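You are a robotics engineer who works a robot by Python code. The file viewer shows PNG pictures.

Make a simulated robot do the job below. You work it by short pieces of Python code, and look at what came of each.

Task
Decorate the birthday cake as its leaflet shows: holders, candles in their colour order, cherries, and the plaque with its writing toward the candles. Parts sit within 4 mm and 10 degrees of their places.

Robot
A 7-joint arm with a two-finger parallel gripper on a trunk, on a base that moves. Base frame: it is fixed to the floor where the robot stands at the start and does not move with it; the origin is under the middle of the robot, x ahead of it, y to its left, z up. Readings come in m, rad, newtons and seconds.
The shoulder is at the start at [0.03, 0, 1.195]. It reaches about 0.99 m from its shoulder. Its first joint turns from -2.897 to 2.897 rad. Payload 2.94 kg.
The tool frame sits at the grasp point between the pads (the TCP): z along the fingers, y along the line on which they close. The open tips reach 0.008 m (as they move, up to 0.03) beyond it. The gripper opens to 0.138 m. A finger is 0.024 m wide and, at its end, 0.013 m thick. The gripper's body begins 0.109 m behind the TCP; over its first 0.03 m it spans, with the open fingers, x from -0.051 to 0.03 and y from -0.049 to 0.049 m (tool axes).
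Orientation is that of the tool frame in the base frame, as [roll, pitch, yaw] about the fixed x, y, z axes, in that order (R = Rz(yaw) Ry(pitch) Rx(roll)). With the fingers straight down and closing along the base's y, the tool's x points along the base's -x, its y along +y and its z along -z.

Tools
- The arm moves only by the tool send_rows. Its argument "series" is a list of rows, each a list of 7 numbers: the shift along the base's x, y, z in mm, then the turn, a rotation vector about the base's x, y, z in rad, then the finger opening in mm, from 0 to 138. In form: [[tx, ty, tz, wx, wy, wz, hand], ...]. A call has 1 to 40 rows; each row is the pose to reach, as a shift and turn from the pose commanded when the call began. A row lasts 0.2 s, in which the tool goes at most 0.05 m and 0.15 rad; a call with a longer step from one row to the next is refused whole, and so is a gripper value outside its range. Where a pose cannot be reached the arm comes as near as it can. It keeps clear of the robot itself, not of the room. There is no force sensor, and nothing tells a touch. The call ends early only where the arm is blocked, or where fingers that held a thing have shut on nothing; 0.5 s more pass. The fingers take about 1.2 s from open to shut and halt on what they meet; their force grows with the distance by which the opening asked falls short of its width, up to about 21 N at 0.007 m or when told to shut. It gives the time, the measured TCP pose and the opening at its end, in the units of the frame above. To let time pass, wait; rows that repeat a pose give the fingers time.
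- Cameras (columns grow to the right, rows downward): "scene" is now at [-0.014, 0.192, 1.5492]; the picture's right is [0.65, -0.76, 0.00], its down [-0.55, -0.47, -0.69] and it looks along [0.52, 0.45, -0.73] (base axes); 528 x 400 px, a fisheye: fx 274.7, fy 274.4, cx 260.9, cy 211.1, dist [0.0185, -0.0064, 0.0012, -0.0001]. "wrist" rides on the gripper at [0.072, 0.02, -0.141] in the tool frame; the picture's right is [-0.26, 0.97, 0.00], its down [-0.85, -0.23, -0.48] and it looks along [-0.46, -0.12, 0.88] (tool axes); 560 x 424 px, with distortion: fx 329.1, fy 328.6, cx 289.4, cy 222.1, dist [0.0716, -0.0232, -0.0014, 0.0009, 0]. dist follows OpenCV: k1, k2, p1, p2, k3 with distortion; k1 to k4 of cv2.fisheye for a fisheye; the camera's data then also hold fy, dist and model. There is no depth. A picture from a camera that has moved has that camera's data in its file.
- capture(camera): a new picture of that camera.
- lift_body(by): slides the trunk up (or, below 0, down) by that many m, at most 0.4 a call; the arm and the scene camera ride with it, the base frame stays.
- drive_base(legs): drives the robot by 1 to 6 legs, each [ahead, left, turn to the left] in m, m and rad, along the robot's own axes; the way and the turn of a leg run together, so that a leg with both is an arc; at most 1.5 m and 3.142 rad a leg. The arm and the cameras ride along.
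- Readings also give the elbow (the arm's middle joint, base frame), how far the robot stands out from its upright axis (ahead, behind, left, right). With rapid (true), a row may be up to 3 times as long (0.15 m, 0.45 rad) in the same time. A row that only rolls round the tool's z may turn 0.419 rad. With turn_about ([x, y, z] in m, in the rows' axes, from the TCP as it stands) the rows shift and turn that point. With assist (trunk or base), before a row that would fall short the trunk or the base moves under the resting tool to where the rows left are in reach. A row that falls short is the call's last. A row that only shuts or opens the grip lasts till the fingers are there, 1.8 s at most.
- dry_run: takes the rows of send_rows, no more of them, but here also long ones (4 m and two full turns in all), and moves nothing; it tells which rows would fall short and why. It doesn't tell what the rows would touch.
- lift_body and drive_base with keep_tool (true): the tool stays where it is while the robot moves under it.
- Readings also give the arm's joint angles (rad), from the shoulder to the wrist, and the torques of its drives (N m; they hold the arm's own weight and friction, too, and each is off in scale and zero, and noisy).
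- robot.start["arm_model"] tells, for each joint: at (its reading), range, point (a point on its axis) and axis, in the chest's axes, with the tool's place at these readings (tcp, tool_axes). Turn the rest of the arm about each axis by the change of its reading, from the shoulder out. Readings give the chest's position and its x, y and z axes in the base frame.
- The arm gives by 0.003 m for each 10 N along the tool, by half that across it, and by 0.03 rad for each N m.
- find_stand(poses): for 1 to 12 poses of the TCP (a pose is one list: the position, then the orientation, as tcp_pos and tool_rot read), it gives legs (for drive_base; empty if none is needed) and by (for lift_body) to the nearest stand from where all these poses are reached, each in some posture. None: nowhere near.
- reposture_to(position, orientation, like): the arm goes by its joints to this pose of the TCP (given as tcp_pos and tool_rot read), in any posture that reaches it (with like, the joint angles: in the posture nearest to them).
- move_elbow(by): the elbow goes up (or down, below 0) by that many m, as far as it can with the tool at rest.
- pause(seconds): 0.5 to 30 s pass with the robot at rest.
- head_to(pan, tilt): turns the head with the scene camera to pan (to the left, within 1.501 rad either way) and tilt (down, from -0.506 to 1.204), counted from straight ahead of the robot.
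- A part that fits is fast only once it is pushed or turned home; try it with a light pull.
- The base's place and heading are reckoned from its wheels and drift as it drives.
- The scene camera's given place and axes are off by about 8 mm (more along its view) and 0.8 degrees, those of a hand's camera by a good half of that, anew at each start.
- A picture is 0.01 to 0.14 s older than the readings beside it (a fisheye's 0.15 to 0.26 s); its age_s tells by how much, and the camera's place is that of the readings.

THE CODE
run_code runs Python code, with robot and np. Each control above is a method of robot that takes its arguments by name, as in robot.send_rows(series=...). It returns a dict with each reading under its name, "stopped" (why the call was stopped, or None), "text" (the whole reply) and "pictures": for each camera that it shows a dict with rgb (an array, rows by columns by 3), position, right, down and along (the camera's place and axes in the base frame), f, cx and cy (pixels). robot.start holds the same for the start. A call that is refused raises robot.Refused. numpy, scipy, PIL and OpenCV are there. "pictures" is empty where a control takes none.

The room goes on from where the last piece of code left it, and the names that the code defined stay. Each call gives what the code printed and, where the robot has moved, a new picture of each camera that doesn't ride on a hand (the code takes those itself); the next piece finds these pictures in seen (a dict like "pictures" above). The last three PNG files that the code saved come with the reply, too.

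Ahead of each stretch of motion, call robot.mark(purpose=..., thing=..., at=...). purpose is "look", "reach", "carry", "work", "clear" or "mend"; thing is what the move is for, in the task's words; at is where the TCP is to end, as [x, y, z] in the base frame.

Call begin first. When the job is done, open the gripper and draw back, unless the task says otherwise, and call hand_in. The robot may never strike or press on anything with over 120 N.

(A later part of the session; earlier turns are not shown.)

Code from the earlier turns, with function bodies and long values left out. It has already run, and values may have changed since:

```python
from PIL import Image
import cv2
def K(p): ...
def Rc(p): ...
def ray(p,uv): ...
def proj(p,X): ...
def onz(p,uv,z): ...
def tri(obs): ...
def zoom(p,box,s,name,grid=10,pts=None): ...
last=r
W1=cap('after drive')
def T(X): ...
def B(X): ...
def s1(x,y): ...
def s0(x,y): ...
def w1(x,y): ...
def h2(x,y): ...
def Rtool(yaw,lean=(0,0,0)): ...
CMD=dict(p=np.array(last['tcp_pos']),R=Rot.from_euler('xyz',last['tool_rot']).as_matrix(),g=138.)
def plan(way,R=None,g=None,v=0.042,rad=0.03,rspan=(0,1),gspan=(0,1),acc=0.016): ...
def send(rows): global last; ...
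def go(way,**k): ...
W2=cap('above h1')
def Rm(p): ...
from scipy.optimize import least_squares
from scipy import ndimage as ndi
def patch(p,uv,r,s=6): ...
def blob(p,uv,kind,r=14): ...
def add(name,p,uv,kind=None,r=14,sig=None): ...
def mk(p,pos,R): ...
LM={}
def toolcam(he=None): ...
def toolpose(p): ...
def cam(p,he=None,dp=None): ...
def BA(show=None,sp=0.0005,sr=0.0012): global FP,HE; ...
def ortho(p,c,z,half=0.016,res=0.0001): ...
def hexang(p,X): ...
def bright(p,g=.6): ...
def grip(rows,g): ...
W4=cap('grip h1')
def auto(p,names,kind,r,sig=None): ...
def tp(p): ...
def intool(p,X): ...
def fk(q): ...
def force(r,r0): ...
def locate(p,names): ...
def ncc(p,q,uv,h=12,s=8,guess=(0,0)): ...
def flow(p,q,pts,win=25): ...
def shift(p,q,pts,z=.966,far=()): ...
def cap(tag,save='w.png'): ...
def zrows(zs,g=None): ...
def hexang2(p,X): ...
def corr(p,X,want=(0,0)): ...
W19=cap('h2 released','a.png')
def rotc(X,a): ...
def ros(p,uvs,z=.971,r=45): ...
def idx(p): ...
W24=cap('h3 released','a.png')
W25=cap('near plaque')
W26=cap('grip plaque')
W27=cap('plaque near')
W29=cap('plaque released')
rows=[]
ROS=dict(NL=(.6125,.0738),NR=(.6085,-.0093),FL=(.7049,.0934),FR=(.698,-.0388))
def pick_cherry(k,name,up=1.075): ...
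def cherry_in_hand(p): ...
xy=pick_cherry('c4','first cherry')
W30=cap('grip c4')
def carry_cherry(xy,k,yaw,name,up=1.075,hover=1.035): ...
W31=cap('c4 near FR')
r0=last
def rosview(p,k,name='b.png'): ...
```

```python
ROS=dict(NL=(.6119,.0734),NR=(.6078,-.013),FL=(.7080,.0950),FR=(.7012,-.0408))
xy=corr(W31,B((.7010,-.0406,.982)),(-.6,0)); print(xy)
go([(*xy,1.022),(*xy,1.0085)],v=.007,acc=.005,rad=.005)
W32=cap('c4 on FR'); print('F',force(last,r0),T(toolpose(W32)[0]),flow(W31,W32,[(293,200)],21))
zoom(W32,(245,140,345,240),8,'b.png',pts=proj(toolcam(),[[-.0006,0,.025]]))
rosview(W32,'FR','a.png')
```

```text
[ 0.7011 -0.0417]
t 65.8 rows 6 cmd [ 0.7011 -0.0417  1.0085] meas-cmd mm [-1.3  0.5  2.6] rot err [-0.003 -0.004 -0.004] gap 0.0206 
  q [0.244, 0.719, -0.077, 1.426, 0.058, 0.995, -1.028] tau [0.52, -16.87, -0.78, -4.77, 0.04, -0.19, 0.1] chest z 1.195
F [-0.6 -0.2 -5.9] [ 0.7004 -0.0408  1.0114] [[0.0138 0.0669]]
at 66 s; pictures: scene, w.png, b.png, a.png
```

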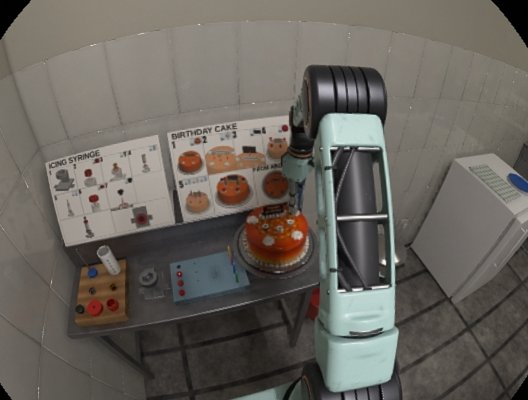

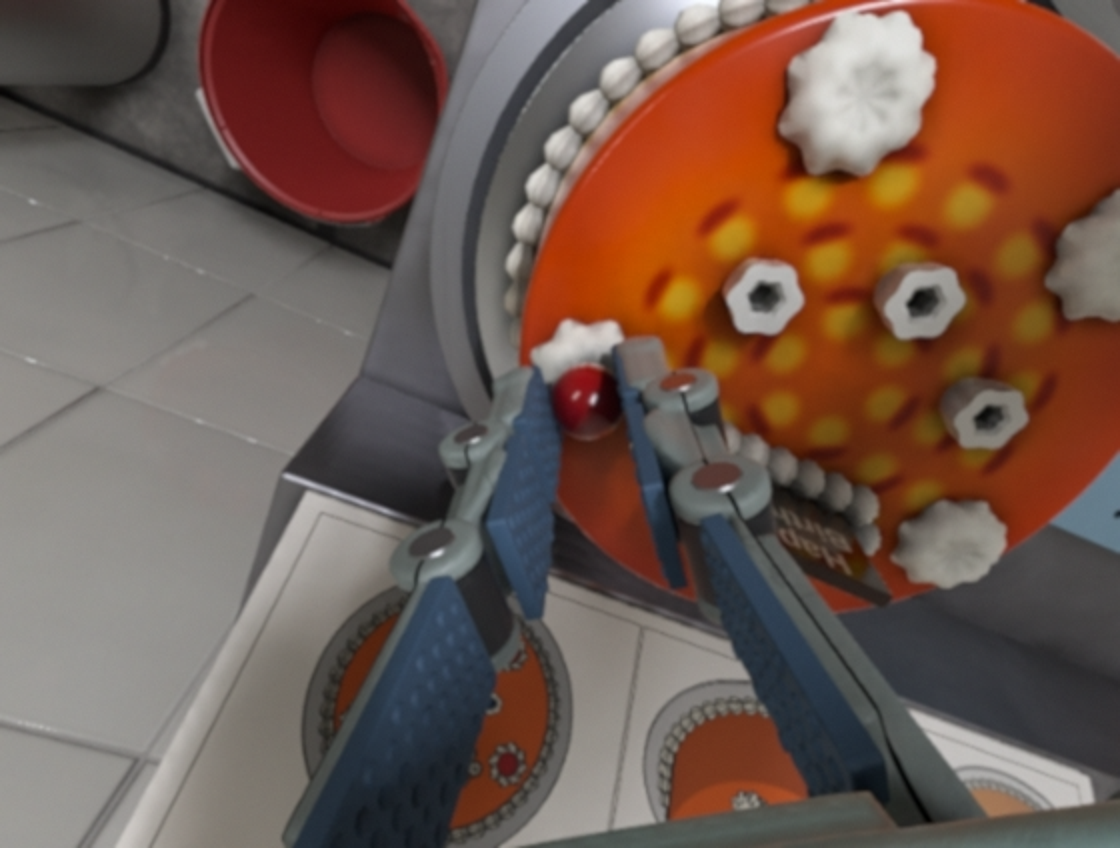

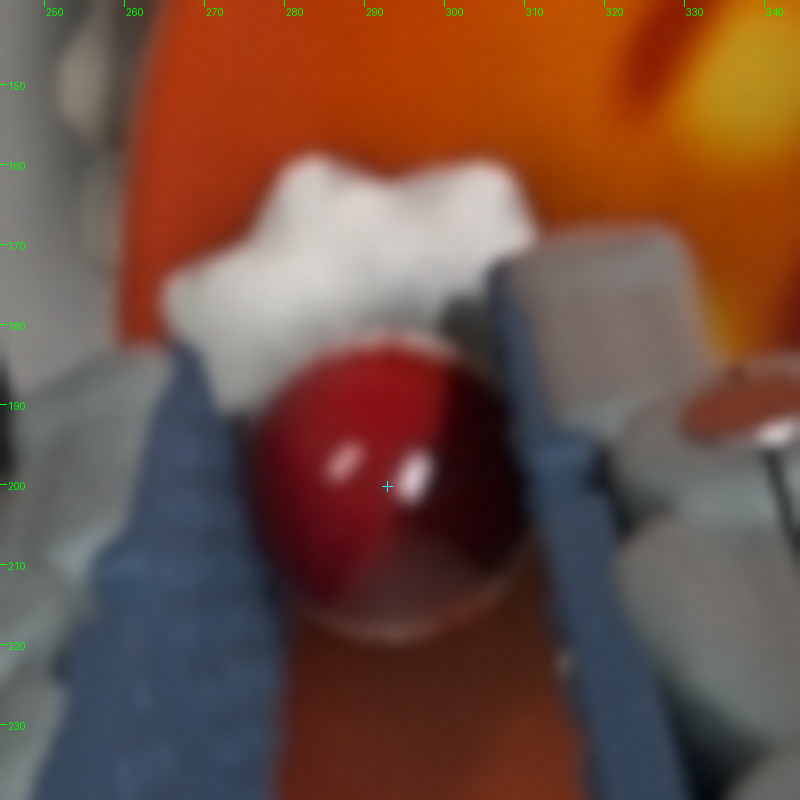

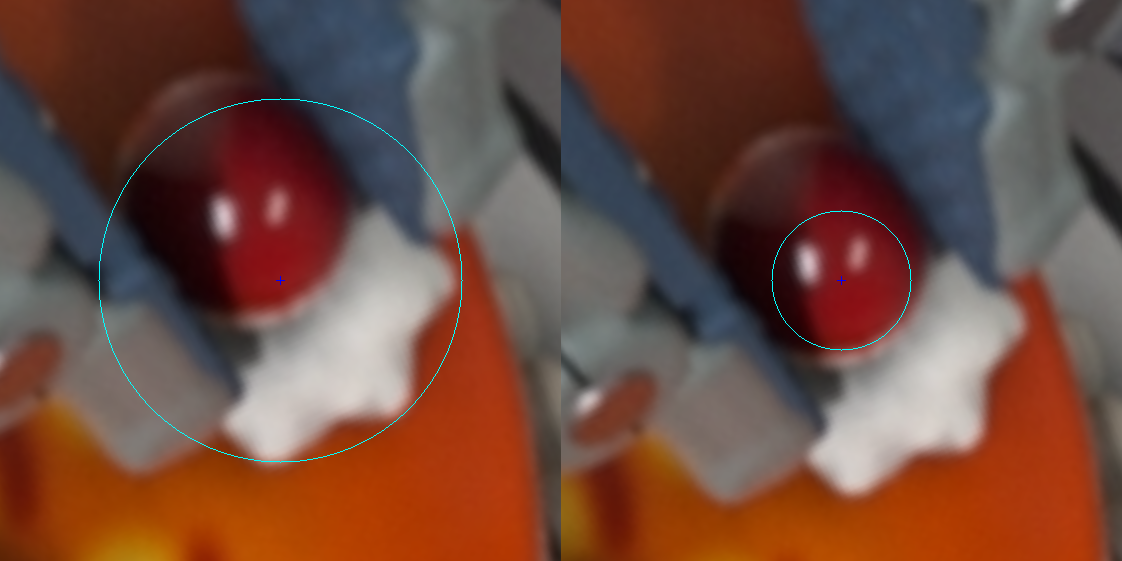

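```python
def release_cherry(name,z=1.0112):
    robot.mark(purpose='clear',thing=name,at=list(CMD['p'][:2])+[1.045])
    send(zrows([z])+zrows([z],30)+zrows([1.020,1.036,1.048],32))
release_cherry('first cherry')
W33=cap('c4 released')
def check_cherry(p,k,name='a.png'):
    ims=[]
    for z,r in ((.9665,.0182),(.9845,.0105)):
        im=ortho(p,ROS[k],z,.028,.0001)[0].copy(); h=len(im)//2; cv2.circle(im,(h,h),int(r/.0001),(0,255,255),1); cv2.drawMarker(im,(h,h),(0,0,255),0,8); ims.append(im)
    Image.fromarray(np.hstack(ims)).save(name)
check_cherry(W33,'FR'); rosview(W33,'FL','b.png')
```

```text
t 67.6 rows 5 cmd [ 0.7011 -0.0417  1.048 ] meas-cmd mm [-1.7  1.7 -1. ] rot err [-0.001  0.003 -0.005] gap 0.0328 
  q [0.244, 0.675, -0.077, 1.393, 0.052, 1.075, -1.025] tau [0.26, -19.55, -0.96, -7.49, 0.05, 0.08, 0.11] chest z 1.1952
at 68 s; pictures: scene, w.png, a.png, b.png
```

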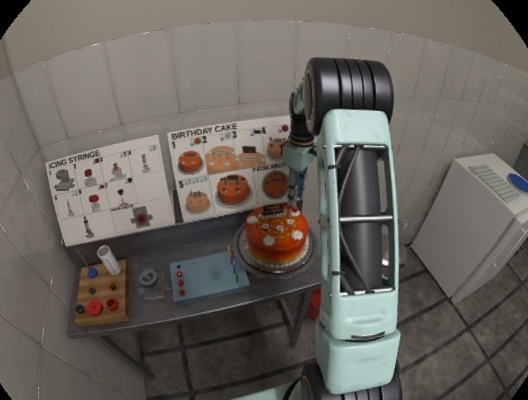

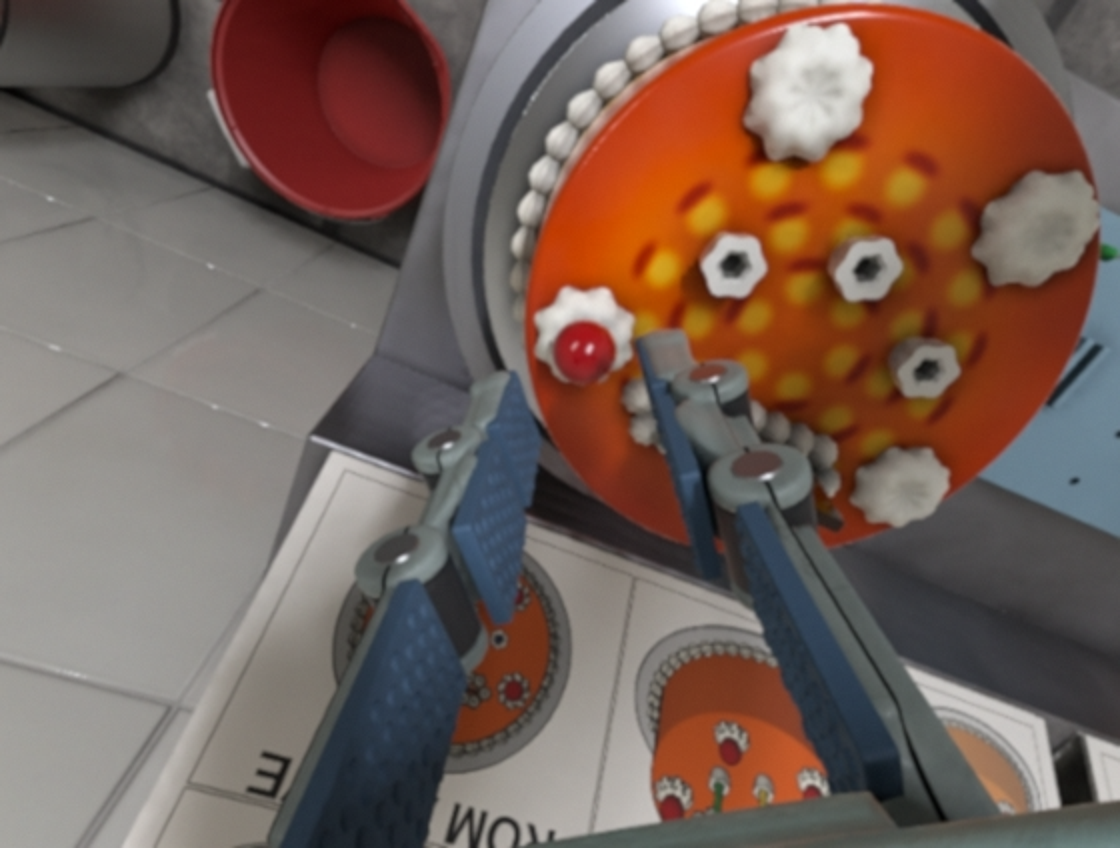

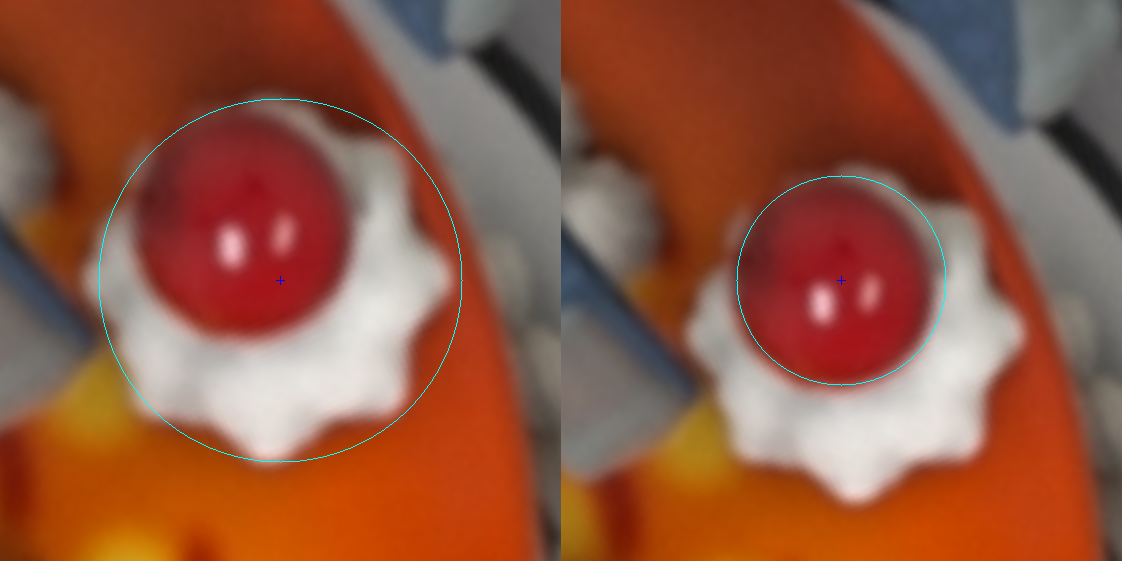

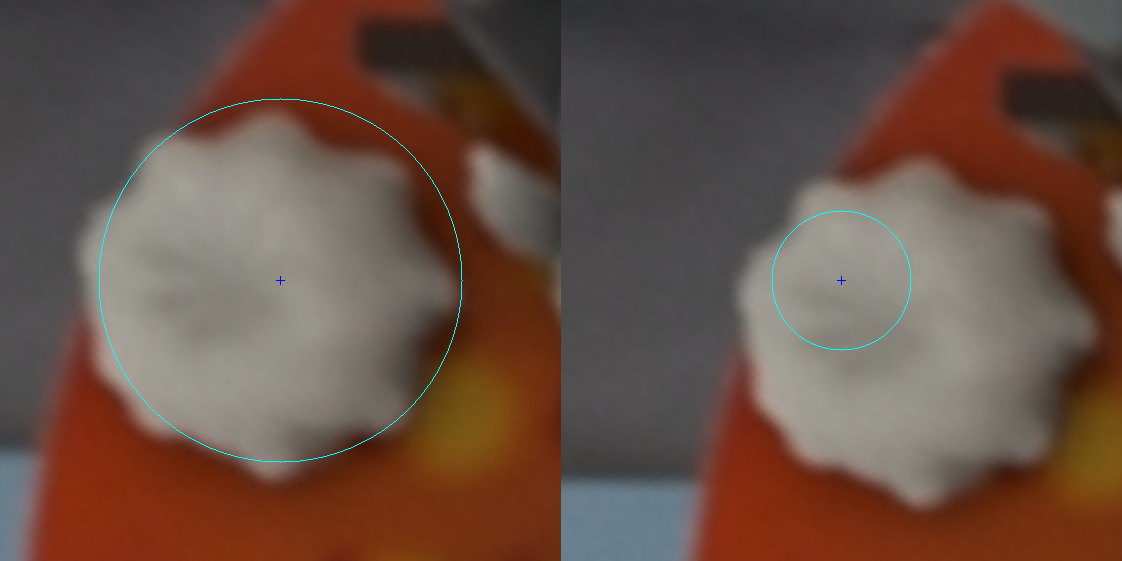

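```python
ROS['FL']=(.7068,.0950)
xy=pick_cherry('c3','second cherry')
W34=cap('grip c3',None); cherry_in_hand(W34); print(T(toolpose(W34)[0]))
assert .018<last['finger_gap']<.023
carry_cherry(xy,'FL',-40,'second cherry',up=1.065)
W35=cap('c3 near FL'); r0=last; print(T(toolpose(W35)[0]))
rosview(W35,'FL','a.png'); cherry_in_hand(W35)
```

```text
t 72.6 rows 19 cmd [0.6703 0.3512 0.86  ] meas-cmd mm [-0.3  1.4  0.9] rot err [-0.002  0.002 -0.002] gap 0.0208 
  q [-0.487, 0.962, -0.115, 1.475, 0.145, 0.719, 0.314] tau [-1.07, -21.52, -0.04, -5.94, 0.46, -0.42, 0.14] chest z 1.1954
[0.6701 0.3522 0.8589]
t 75.7 rows 13 cmd [0.7063 0.0942 1.035 ] meas-cmd mm [-1.  -0.1 -1.1] rot err [-0.    -0.001  0.007] gap 0.0208 
  q [-0.166, 0.658, -0.328, 1.497, 0.234, 1.021, 0.471] tau [-0.26, -19.55, -2.23, -6.77, 0.03, 0.03, 0.14] chest z 1.1954
[0.7056 0.0949 1.0344]
at 76 s; pictures: scene, w.png, a.png, b.png
```

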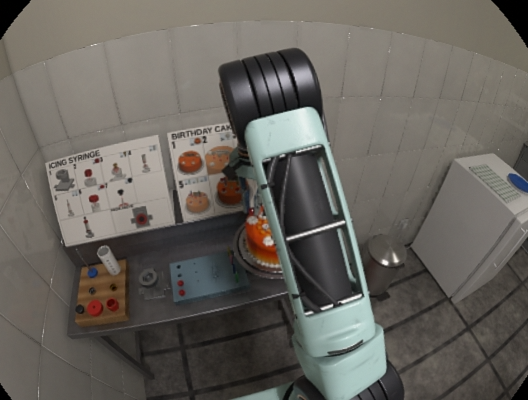

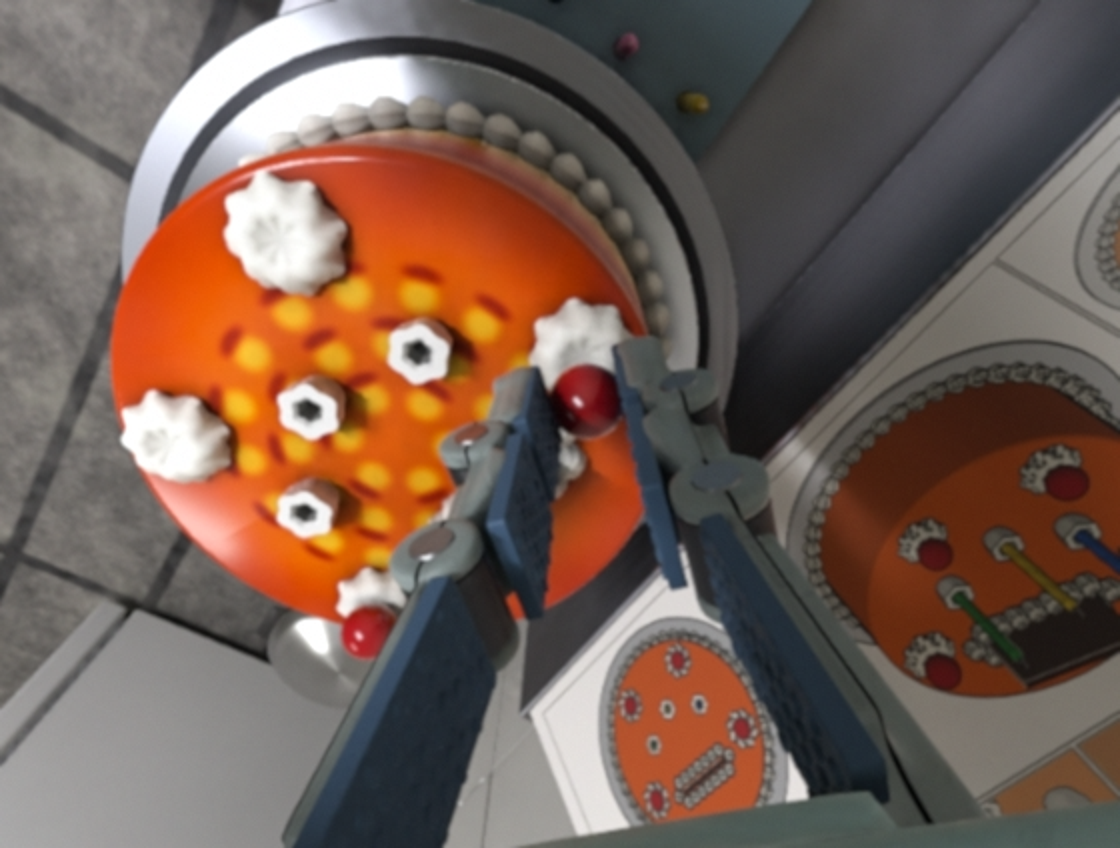

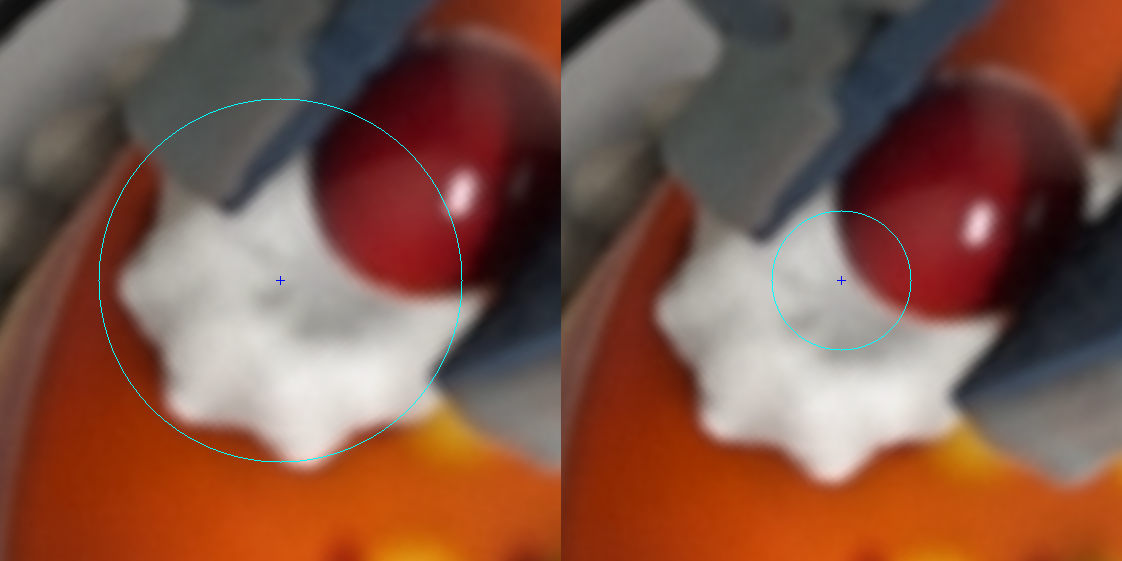

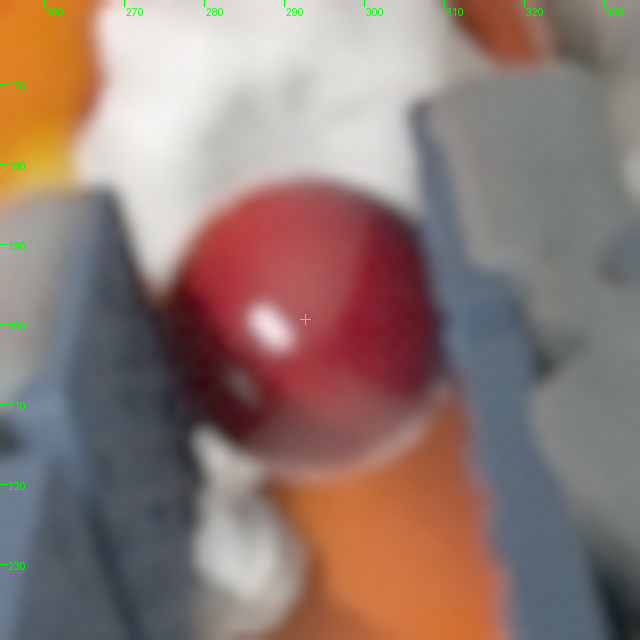

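```python
def set_cherry(p,k,px,inhand,name):
    global r0
    c=(ROS[k][0]-(px[1]-280)*1e-4,ROS[k][1]-(px[0]-280)*1e-4)
    xy=corr(p,B((*c,.984)),inhand); print(c,xy)
    go([(*xy,1.022),(*xy,1.0095)],v=.007,acc=.005,rad=.005); F=force(last,r0); print('F',F)
    release_cherry(name,1.0108)
set_cherry(W35,'FL',(302,284),(-.5,0),'second cherry')
W36=cap('c3 released'); check_cherry(W36,'FL'); rosview(W36,'NR','b.png')
```

```text
(0.7064, 0.09280000000000001) [0.7064 0.0925]
t 76.9 rows 5 cmd [0.7064 0.0925 1.0095] meas-cmd mm [1.2 1.3 1.3] rot err [ 0.001 -0.005  0.003] gap 0.0208 
  q [-0.175, 0.696, -0.347, 1.511, 0.267, 0.976, 0.447] tau [0.29, -15.76, -1.46, -4.96, 0.25, -0.1, 0.11] chest z 1.1947
F [ 0.8 -0.3 -7.3]
t 78.5 rows 5 cmd [0.7064 0.0925 1.048 ] meas-cmd mm [ 0.3 -0.1 -0.5] rot err [ 0.002 -0.005 -0.001] gap 0.0327 
  q [-0.182, 0.646, -0.36, 1.482, 0.246, 1.052, 0.468] tau [-0.36, -18.31, -2.29, -6.63, 0.03, 0.05, 0.16] chest z 1.1938
at 79 s; pictures: scene, w.png, a.png, b.png
```

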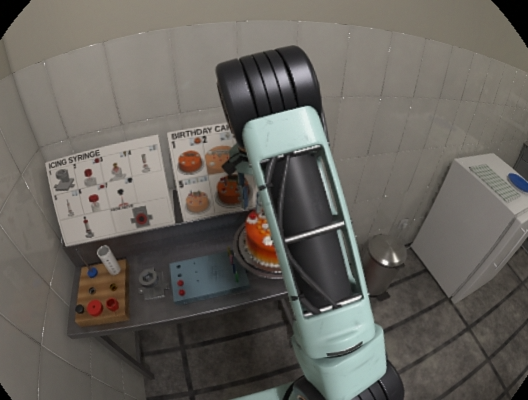

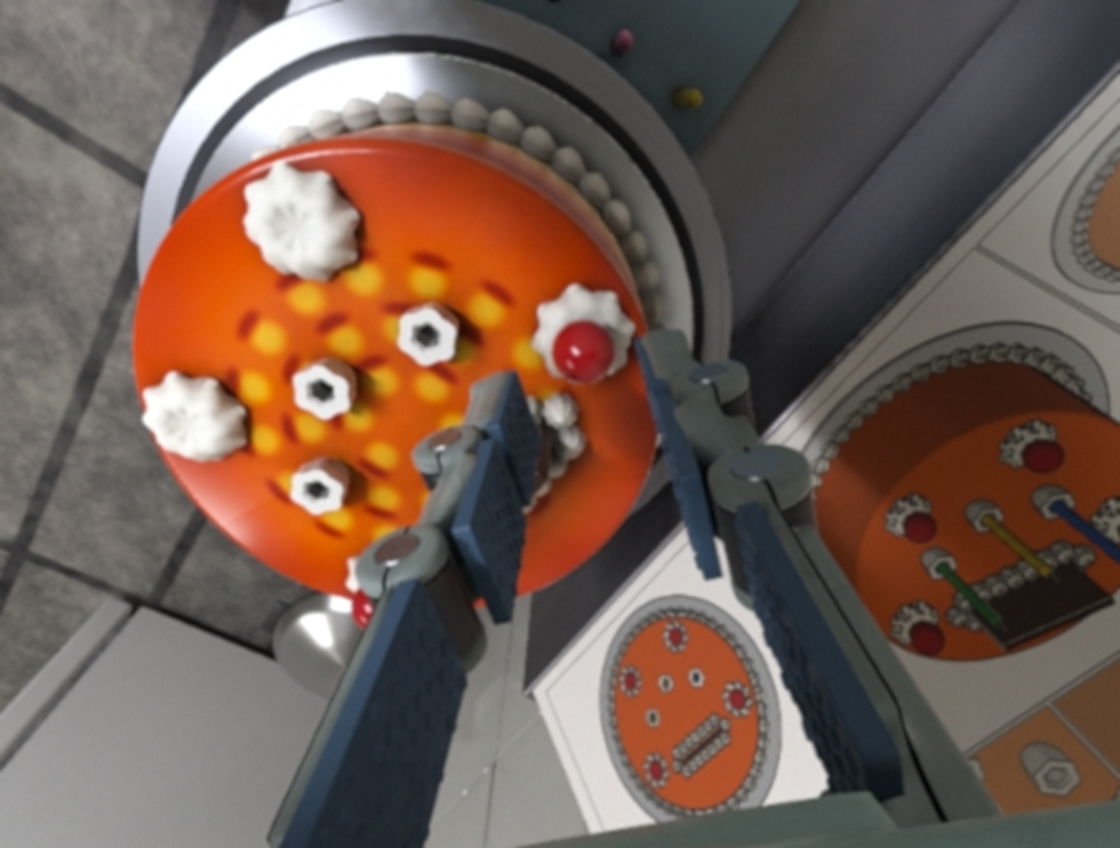

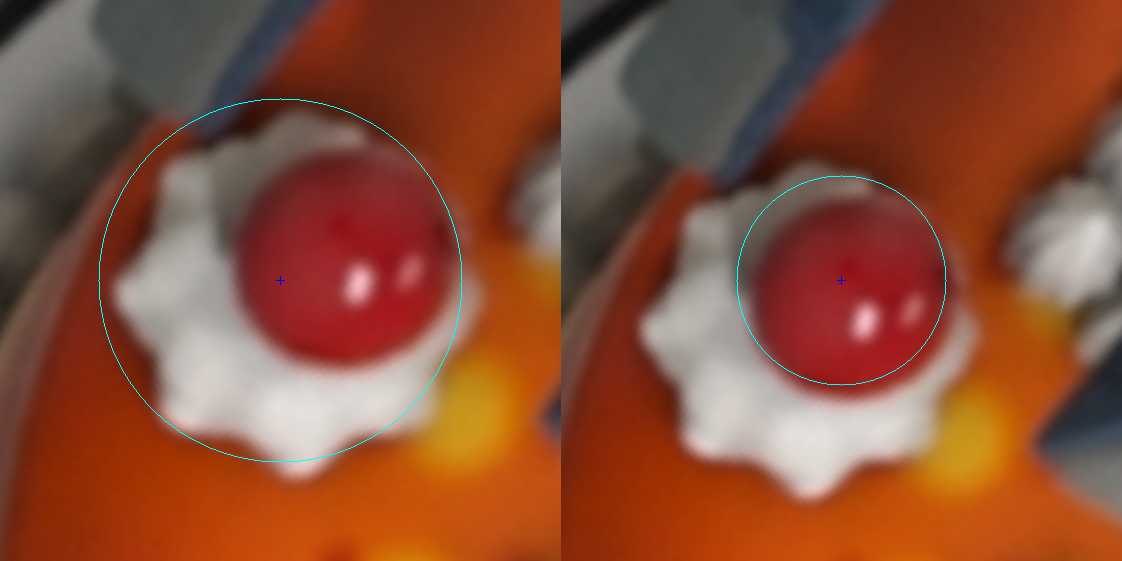

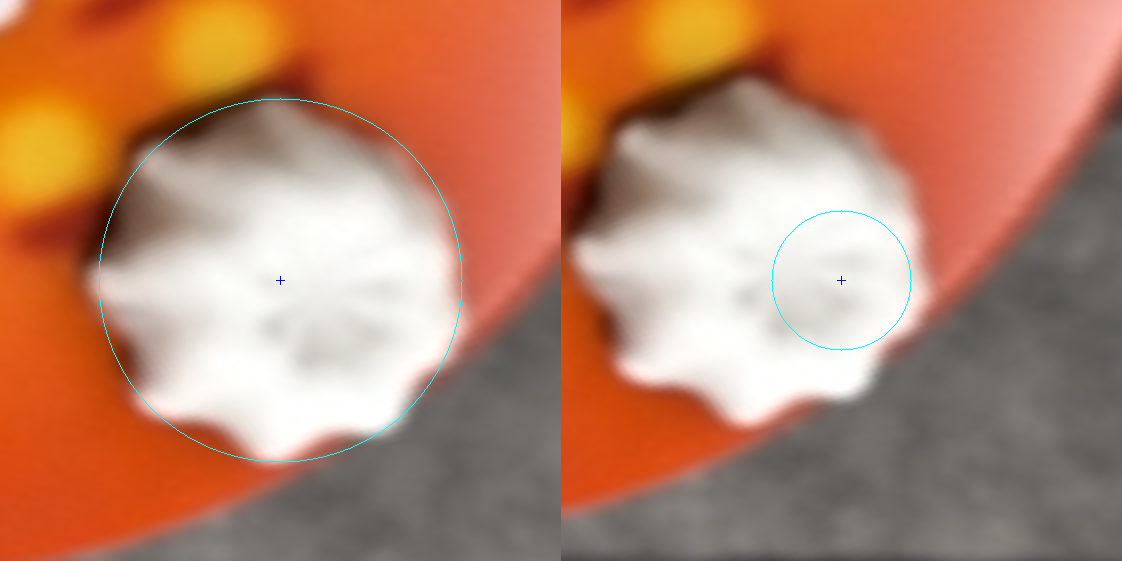

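```python
ROS['NR']=(.6080,-.0115)
xy=pick_cherry('c2','third cherry',up=1.065)
W37=cap('grip c2',None); print(T(toolpose(W37)[0]))
assert .018<last['finger_gap']<.023
carry_cherry(xy,'NR',0,'third cherry',up=1.065)
W38=cap('c2 near NR'); r0=last; print(T(toolpose(W38)[0]))
rosview(W38,'NR','a.png'); _=cherry_in_hand(W38)
```

```text
t 82.7 rows 16 cmd [0.6345 0.3511 0.86  ] meas-cmd mm [-1.3  0.9 -3.2] rot err [0.004 0.002 0.003] gap 0.0208 
  q [-0.499, 0.895, -0.093, 1.627, 0.129, 0.627, 0.337] tau [0.19, -20.12, -1.34, -5.14, 0.02, 0.06, 0.14] chest z 1.1938
[0.6332 0.3503 0.8569]
t 86.2 rows 15 cmd [ 0.6075 -0.0123  1.035 ] meas-cmd mm [ 0.2  1.8 -0.5] rot err [0.004 0.002 0.003] gap 0.0208 
  q [0.093, 0.463, -0.253, 1.813, 0.148, 0.887, -0.414] tau [0.21, -15.93, -1.55, -6.15, 0.05, -0.04, 0.09] chest z 1.1959
[ 0.6074 -0.0097  1.0349]
at 86 s; pictures: scene, w.png, a.png, b.png
```

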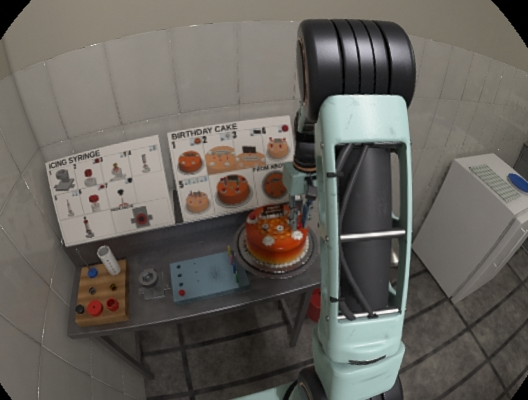

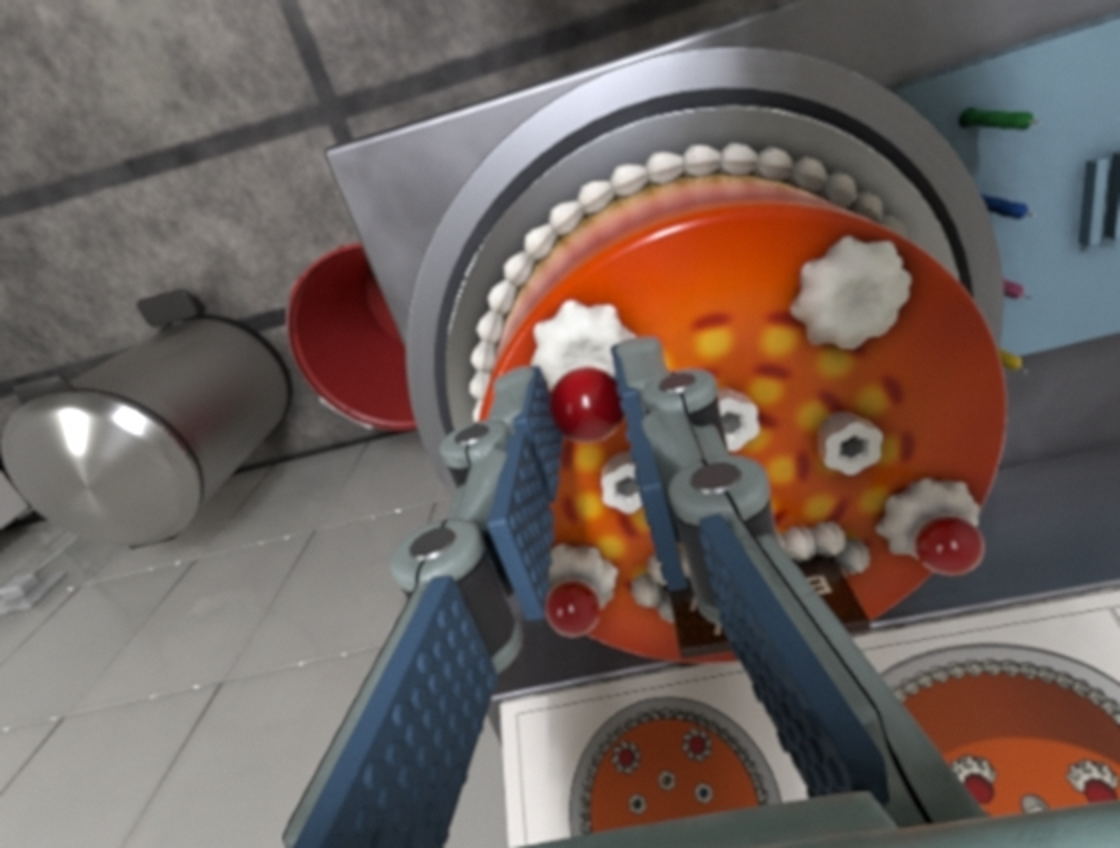

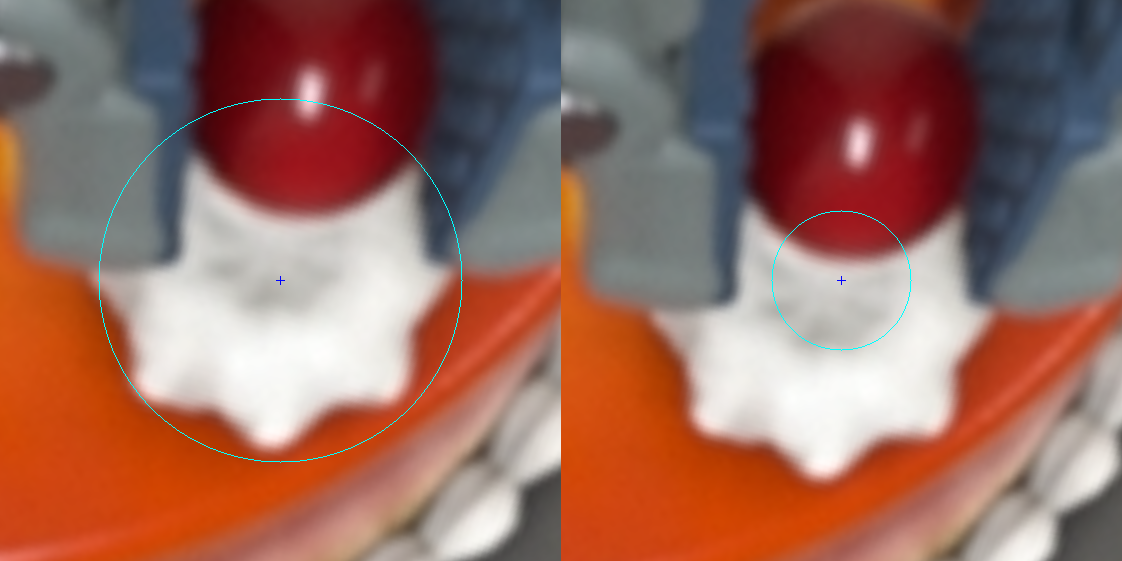

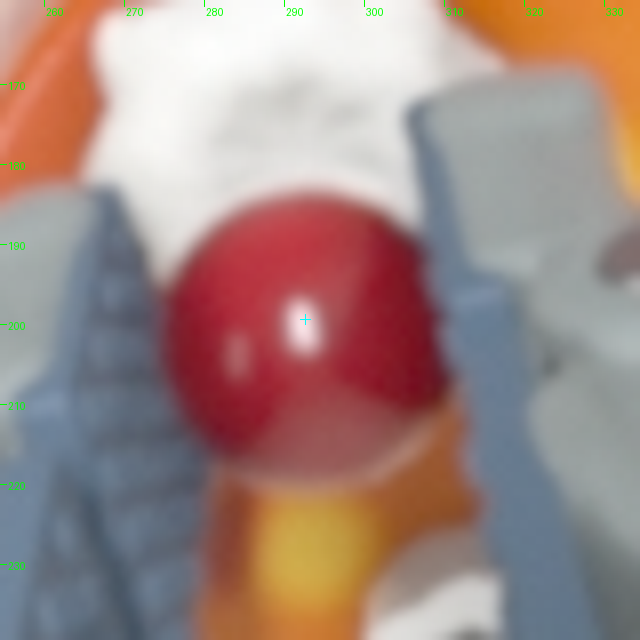

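```python
def set_cherry(p,k,px,inhand,name,dz=0):
    c=(ROS[k][0]-(px[1]-280)*1e-4,ROS[k][1]-(px[0]-280)*1e-4)
    xy=corr(p,B((*c,.984)),inhand); print(c,xy)
    go([(*xy,1.022),(*xy,1.0095+dz)],v=.007,acc=.005,rad=.005); F=force(last,r0); print('F',F)
    release_cherry(name,1.0105+dz)
set_cherry(W38,'NR',(272,267),(-.8,0),'third cherry',-.0018)
W39=cap('c2 released'); check_cherry(W39,'NR'); rosview(W39,'NL','b.png')
```

```text
(0.6093, -0.0107) [ 0.6088 -0.0135]
t 87.7 rows 6 cmd [ 0.6088 -0.0135  1.0077] meas-cmd mm [ 0.9 -0.6  1.3] rot err [ 0.002 -0.    -0.   ] gap 0.0208 
  q [0.105, 0.51, -0.243, 1.827, 0.162, 0.824, -0.428] tau [0.18, -12.89, -1.08, -4.64, 0.11, -0.19, 0.12] chest z 1.1951
F [ 0.7  0.  -6.7]
t 89.3 rows 5 cmd [ 0.6088 -0.0135  1.048 ] meas-cmd mm [ 0.   1.6 -0.2] rot err [ 0.002 -0.001 -0.   ] gap 0.0305 
  q [0.093, 0.445, -0.253, 1.799, 0.138, 0.915, -0.405] tau [-0.21, -15.48, -1.48, -6.87, 0.03, 0.11, 0.16] chest z 1.1951
at 89 s; pictures: scene, w.png, a.png, b.png
```

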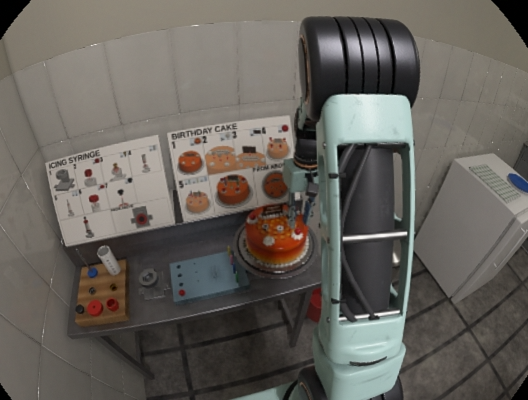

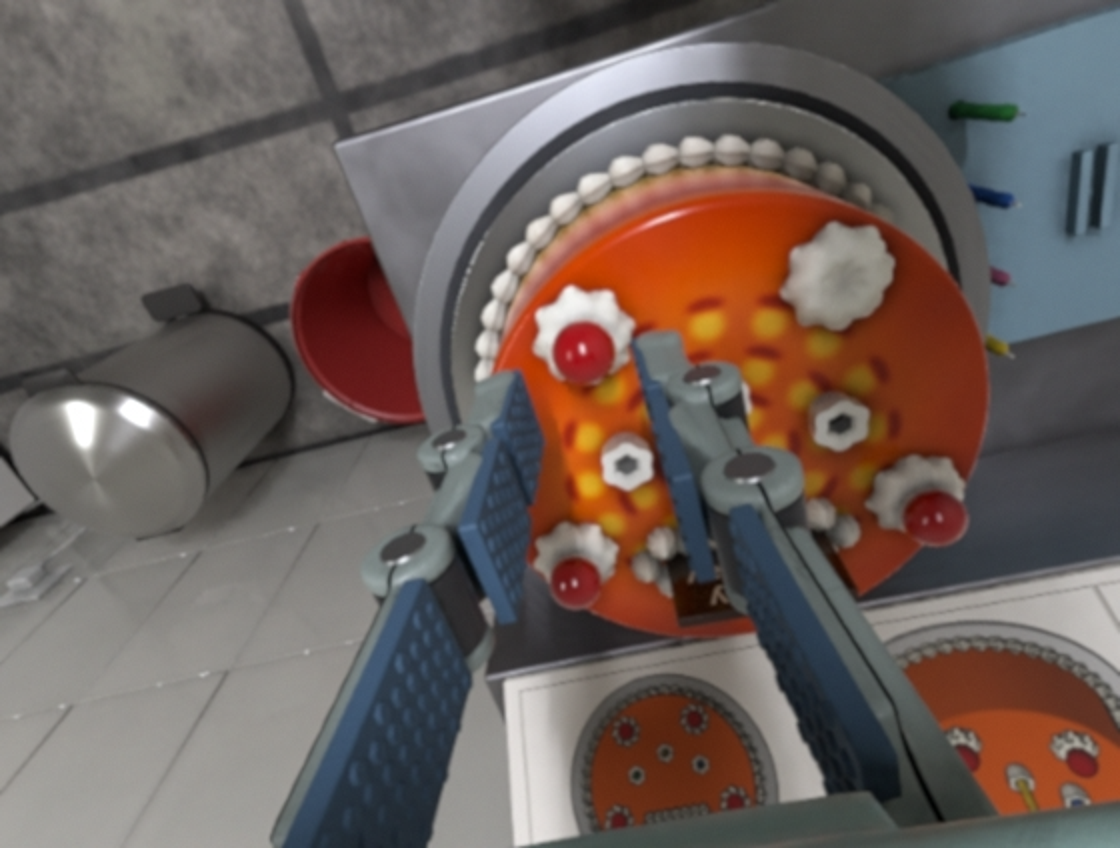

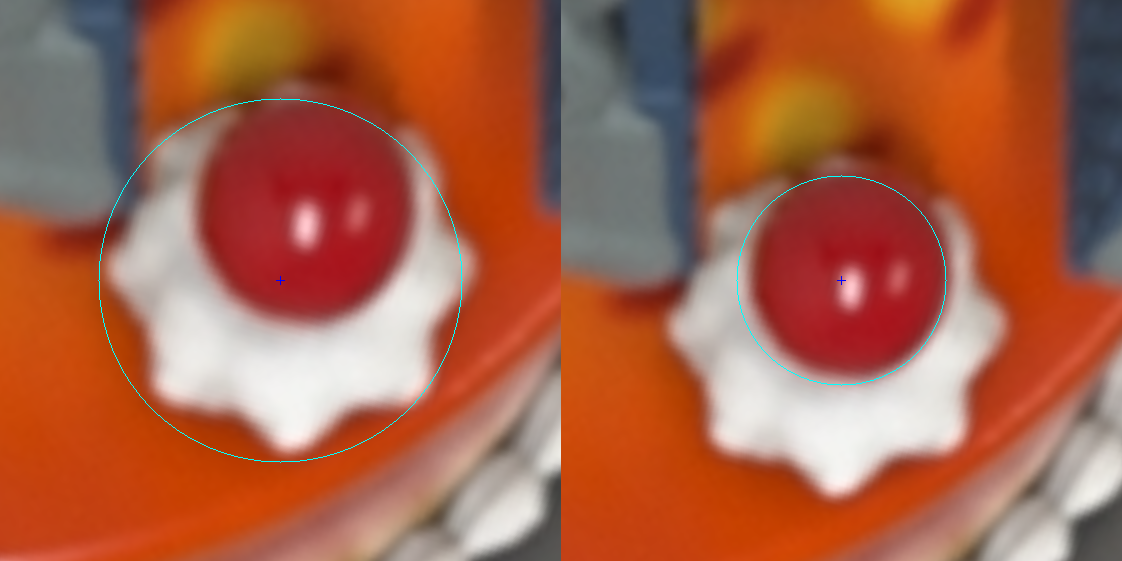

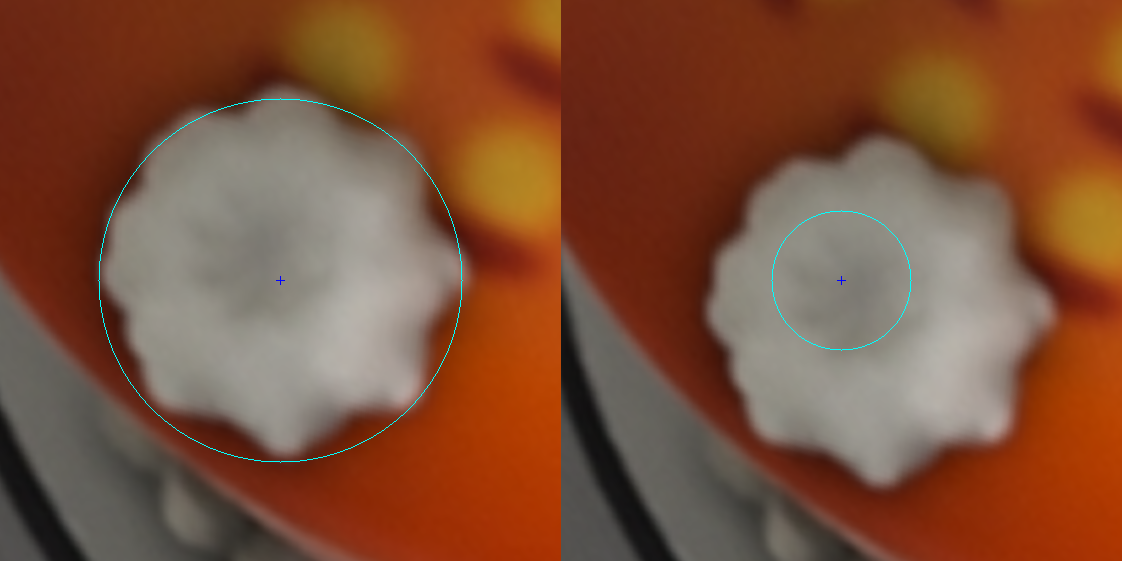

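```python
xy=pick_cherry('c1','fourth cherry',up=1.06)
W40=cap('grip c1',None); print(T(toolpose(W40)[0]))
assert .018<last['finger_gap']<.023
carry_cherry(xy,'NL',0,'fourth cherry',up=1.06)
W41=cap('c1 near NL'); r0=last; print(T(toolpose(W41)[0]))
rosview(W41,'NL','a.png'); _=cherry_in_hand(W41)
```

```text
t 93.4 rows 18 cmd [0.5985 0.3511 0.86  ] meas-cmd mm [-0.9  0.4 -2.3] rot err [ 0.002  0.001 -0.003] gap 0.0207 
  q [-0.527, 0.836, -0.082, 1.759, 0.117, 0.553, 0.375] tau [0.51, -18.94, -1.1, -4.26, -0.03, 0.01, 0.12] chest z 1.195
[0.5972 0.3524 0.8595]
t 96.5 rows 13 cmd [0.6114 0.0726 1.035 ] meas-cmd mm [-1.2 -0.3 -1.9] rot err [ 0.002  0.001 -0.003] gap 0.0207 
  q [-0.04, 0.426, -0.195, 1.869, 0.106, 0.859, -0.204] tau [-0.51, -16.31, -1.13, -6.21, 0.0, 0.11, 0.18] chest z 1.195
[0.6101 0.072  1.0338]
at 96 s; pictures: scene, w.png, a.png, b.png
```

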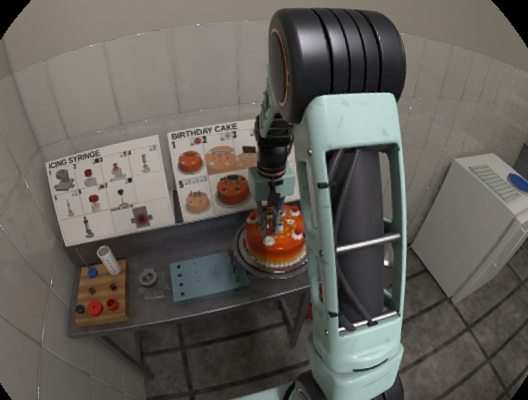

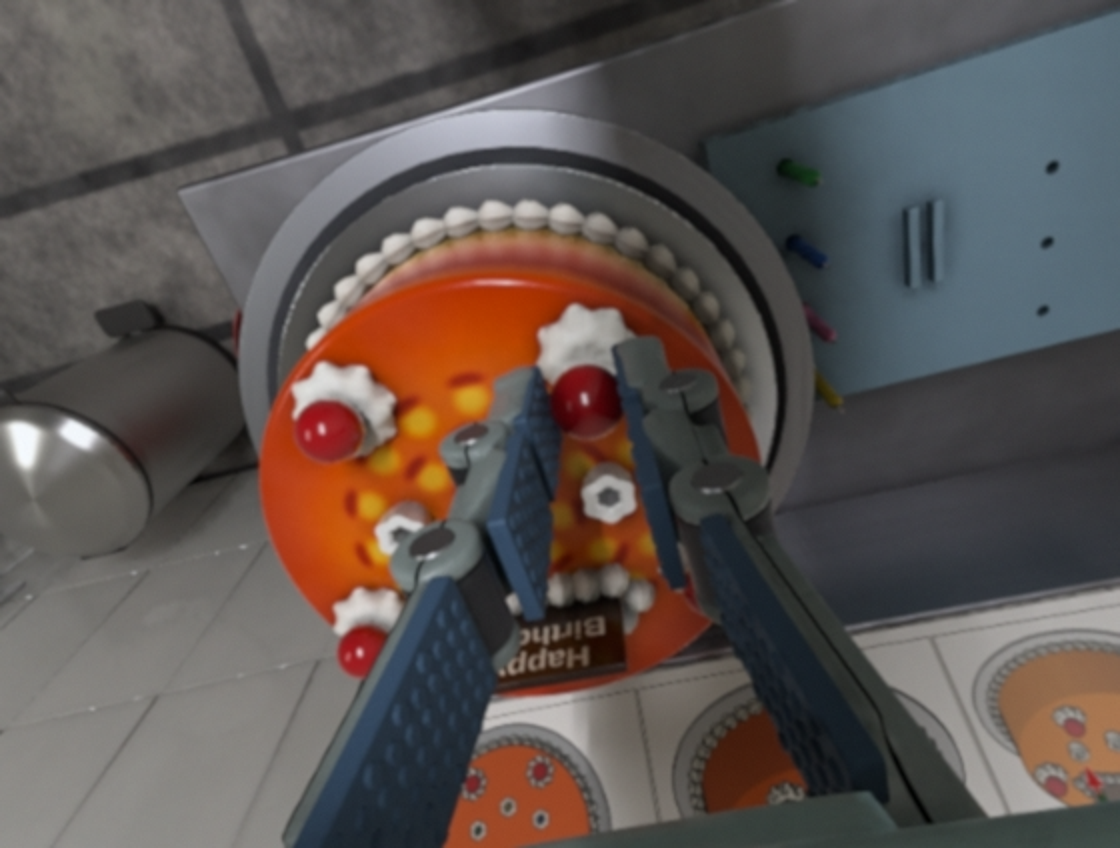

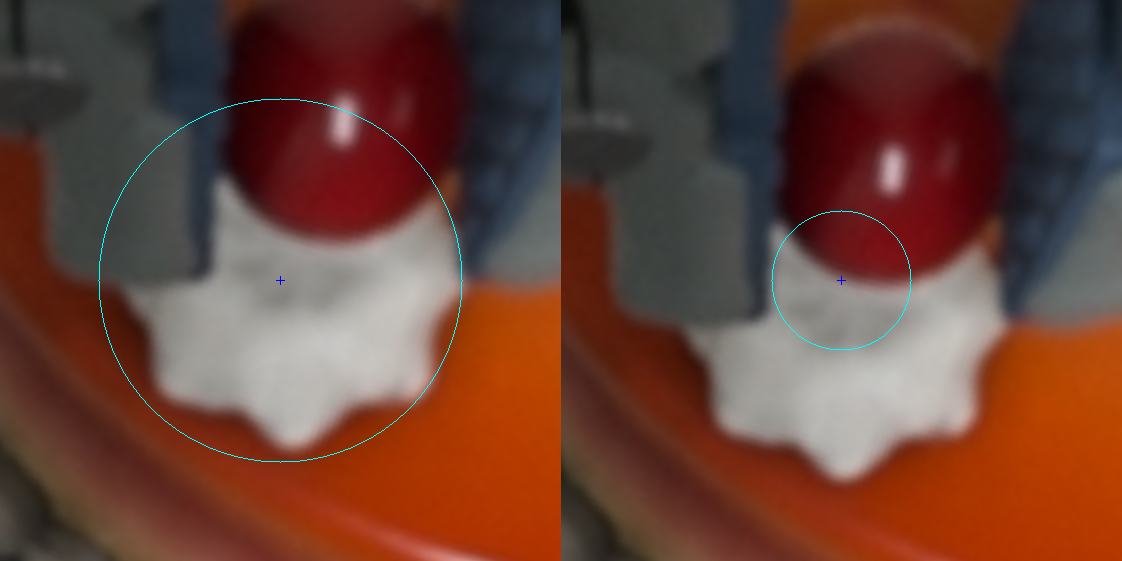

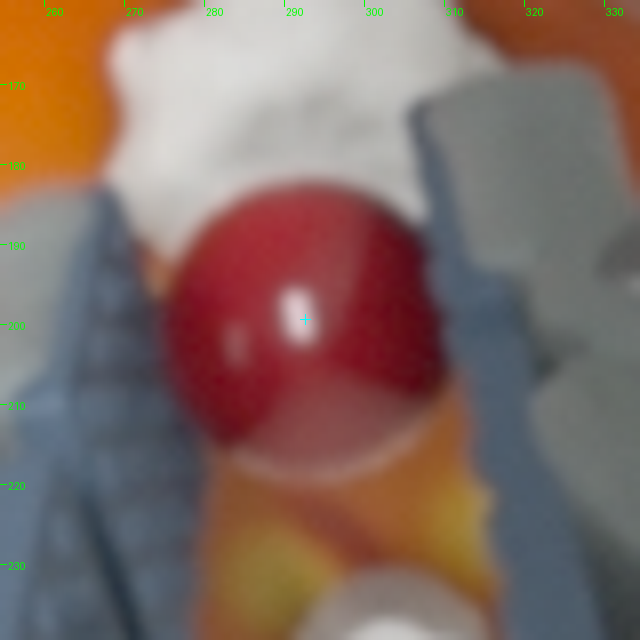

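```python
set_cherry(W41,'NL',(291,267),(-.6,0),'fourth cherry',0)
W42=cap('c1 released'); check_cherry(W42,'NL')
# turntable rim: fit circle (centre, radius, height) to silhouettes in two views
rim=[(W25,h2(*u)) for u in ((100,222),(200,285),(300,378),(380,490))]+[(W41,h2(*u)) for u in ((500,109),(700,168),(812,380),(240,370),(300,208))]+[(W2,h2(*u)) for u in ((62,590),(260,439),(557,650),(120,480))]
def rr(x): return [np.linalg.norm(T(onz(cam(p),u,x[2]))[:2]-x[:2])-x[3] for p,u in rim]
s=least_squares(rr,[.67,.03,.88,.13]);print(s.x,s.fun)
for k in('gtip','btip','ytip'): print(k,T(LM[k]),np.linalg.norm(T(LM[k])[:2]-s.x[:2]))
zoom(bright(W26),(110,100,240,300),5,'b.png')
```

```text
(0.6132, 0.0723) [0.614  0.0728]
t 97.7 rows 5 cmd [0.614  0.0728 1.0095] meas-cmd mm [-0.   1.2  1.2] rot err [ 0.001 -0.002 -0.003] gap 0.0207 
  q [-0.061, 0.473, -0.218, 1.874, 0.138, 0.806, -0.225] tau [0.2, -12.75, -0.95, -4.5, 0.15, -0.08, 0.08] chest z 1.1947
F [ 0.9 -0.8 -8. ]
t 99.5 rows 5 cmd [0.614  0.0728 1.048 ] meas-cmd mm [ 0.5 -0.1 -0.8] rot err [ 0.001 -0.002 -0.003] gap 0.0324 
  q [-0.07, 0.41, -0.227, 1.85, 0.117, 0.892, -0.208] tau [-0.14, -15.5, -1.18, -6.43, 0.04, -0.04, 0.14] chest z 1.1946
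[0.6722 0.0274 0.8736 0.1392] [ 0.0012  0.0013  0.0001 -0.0001 -0.0008 -0.0005 -0.      0.0007 -0.0016
  0.0011 -0.0013 -0.0005  0.0003]
gtip [0.5985 0.1782 0.8795] 0.16787137443875305
btip [0.6344 0.1778 0.8789] 0.15515903375034715
ytip [0.7061 0.1779 0.8795] 0.15430960433837232
at 100 s; pictures: scene, w.png, a.png, b.png
```

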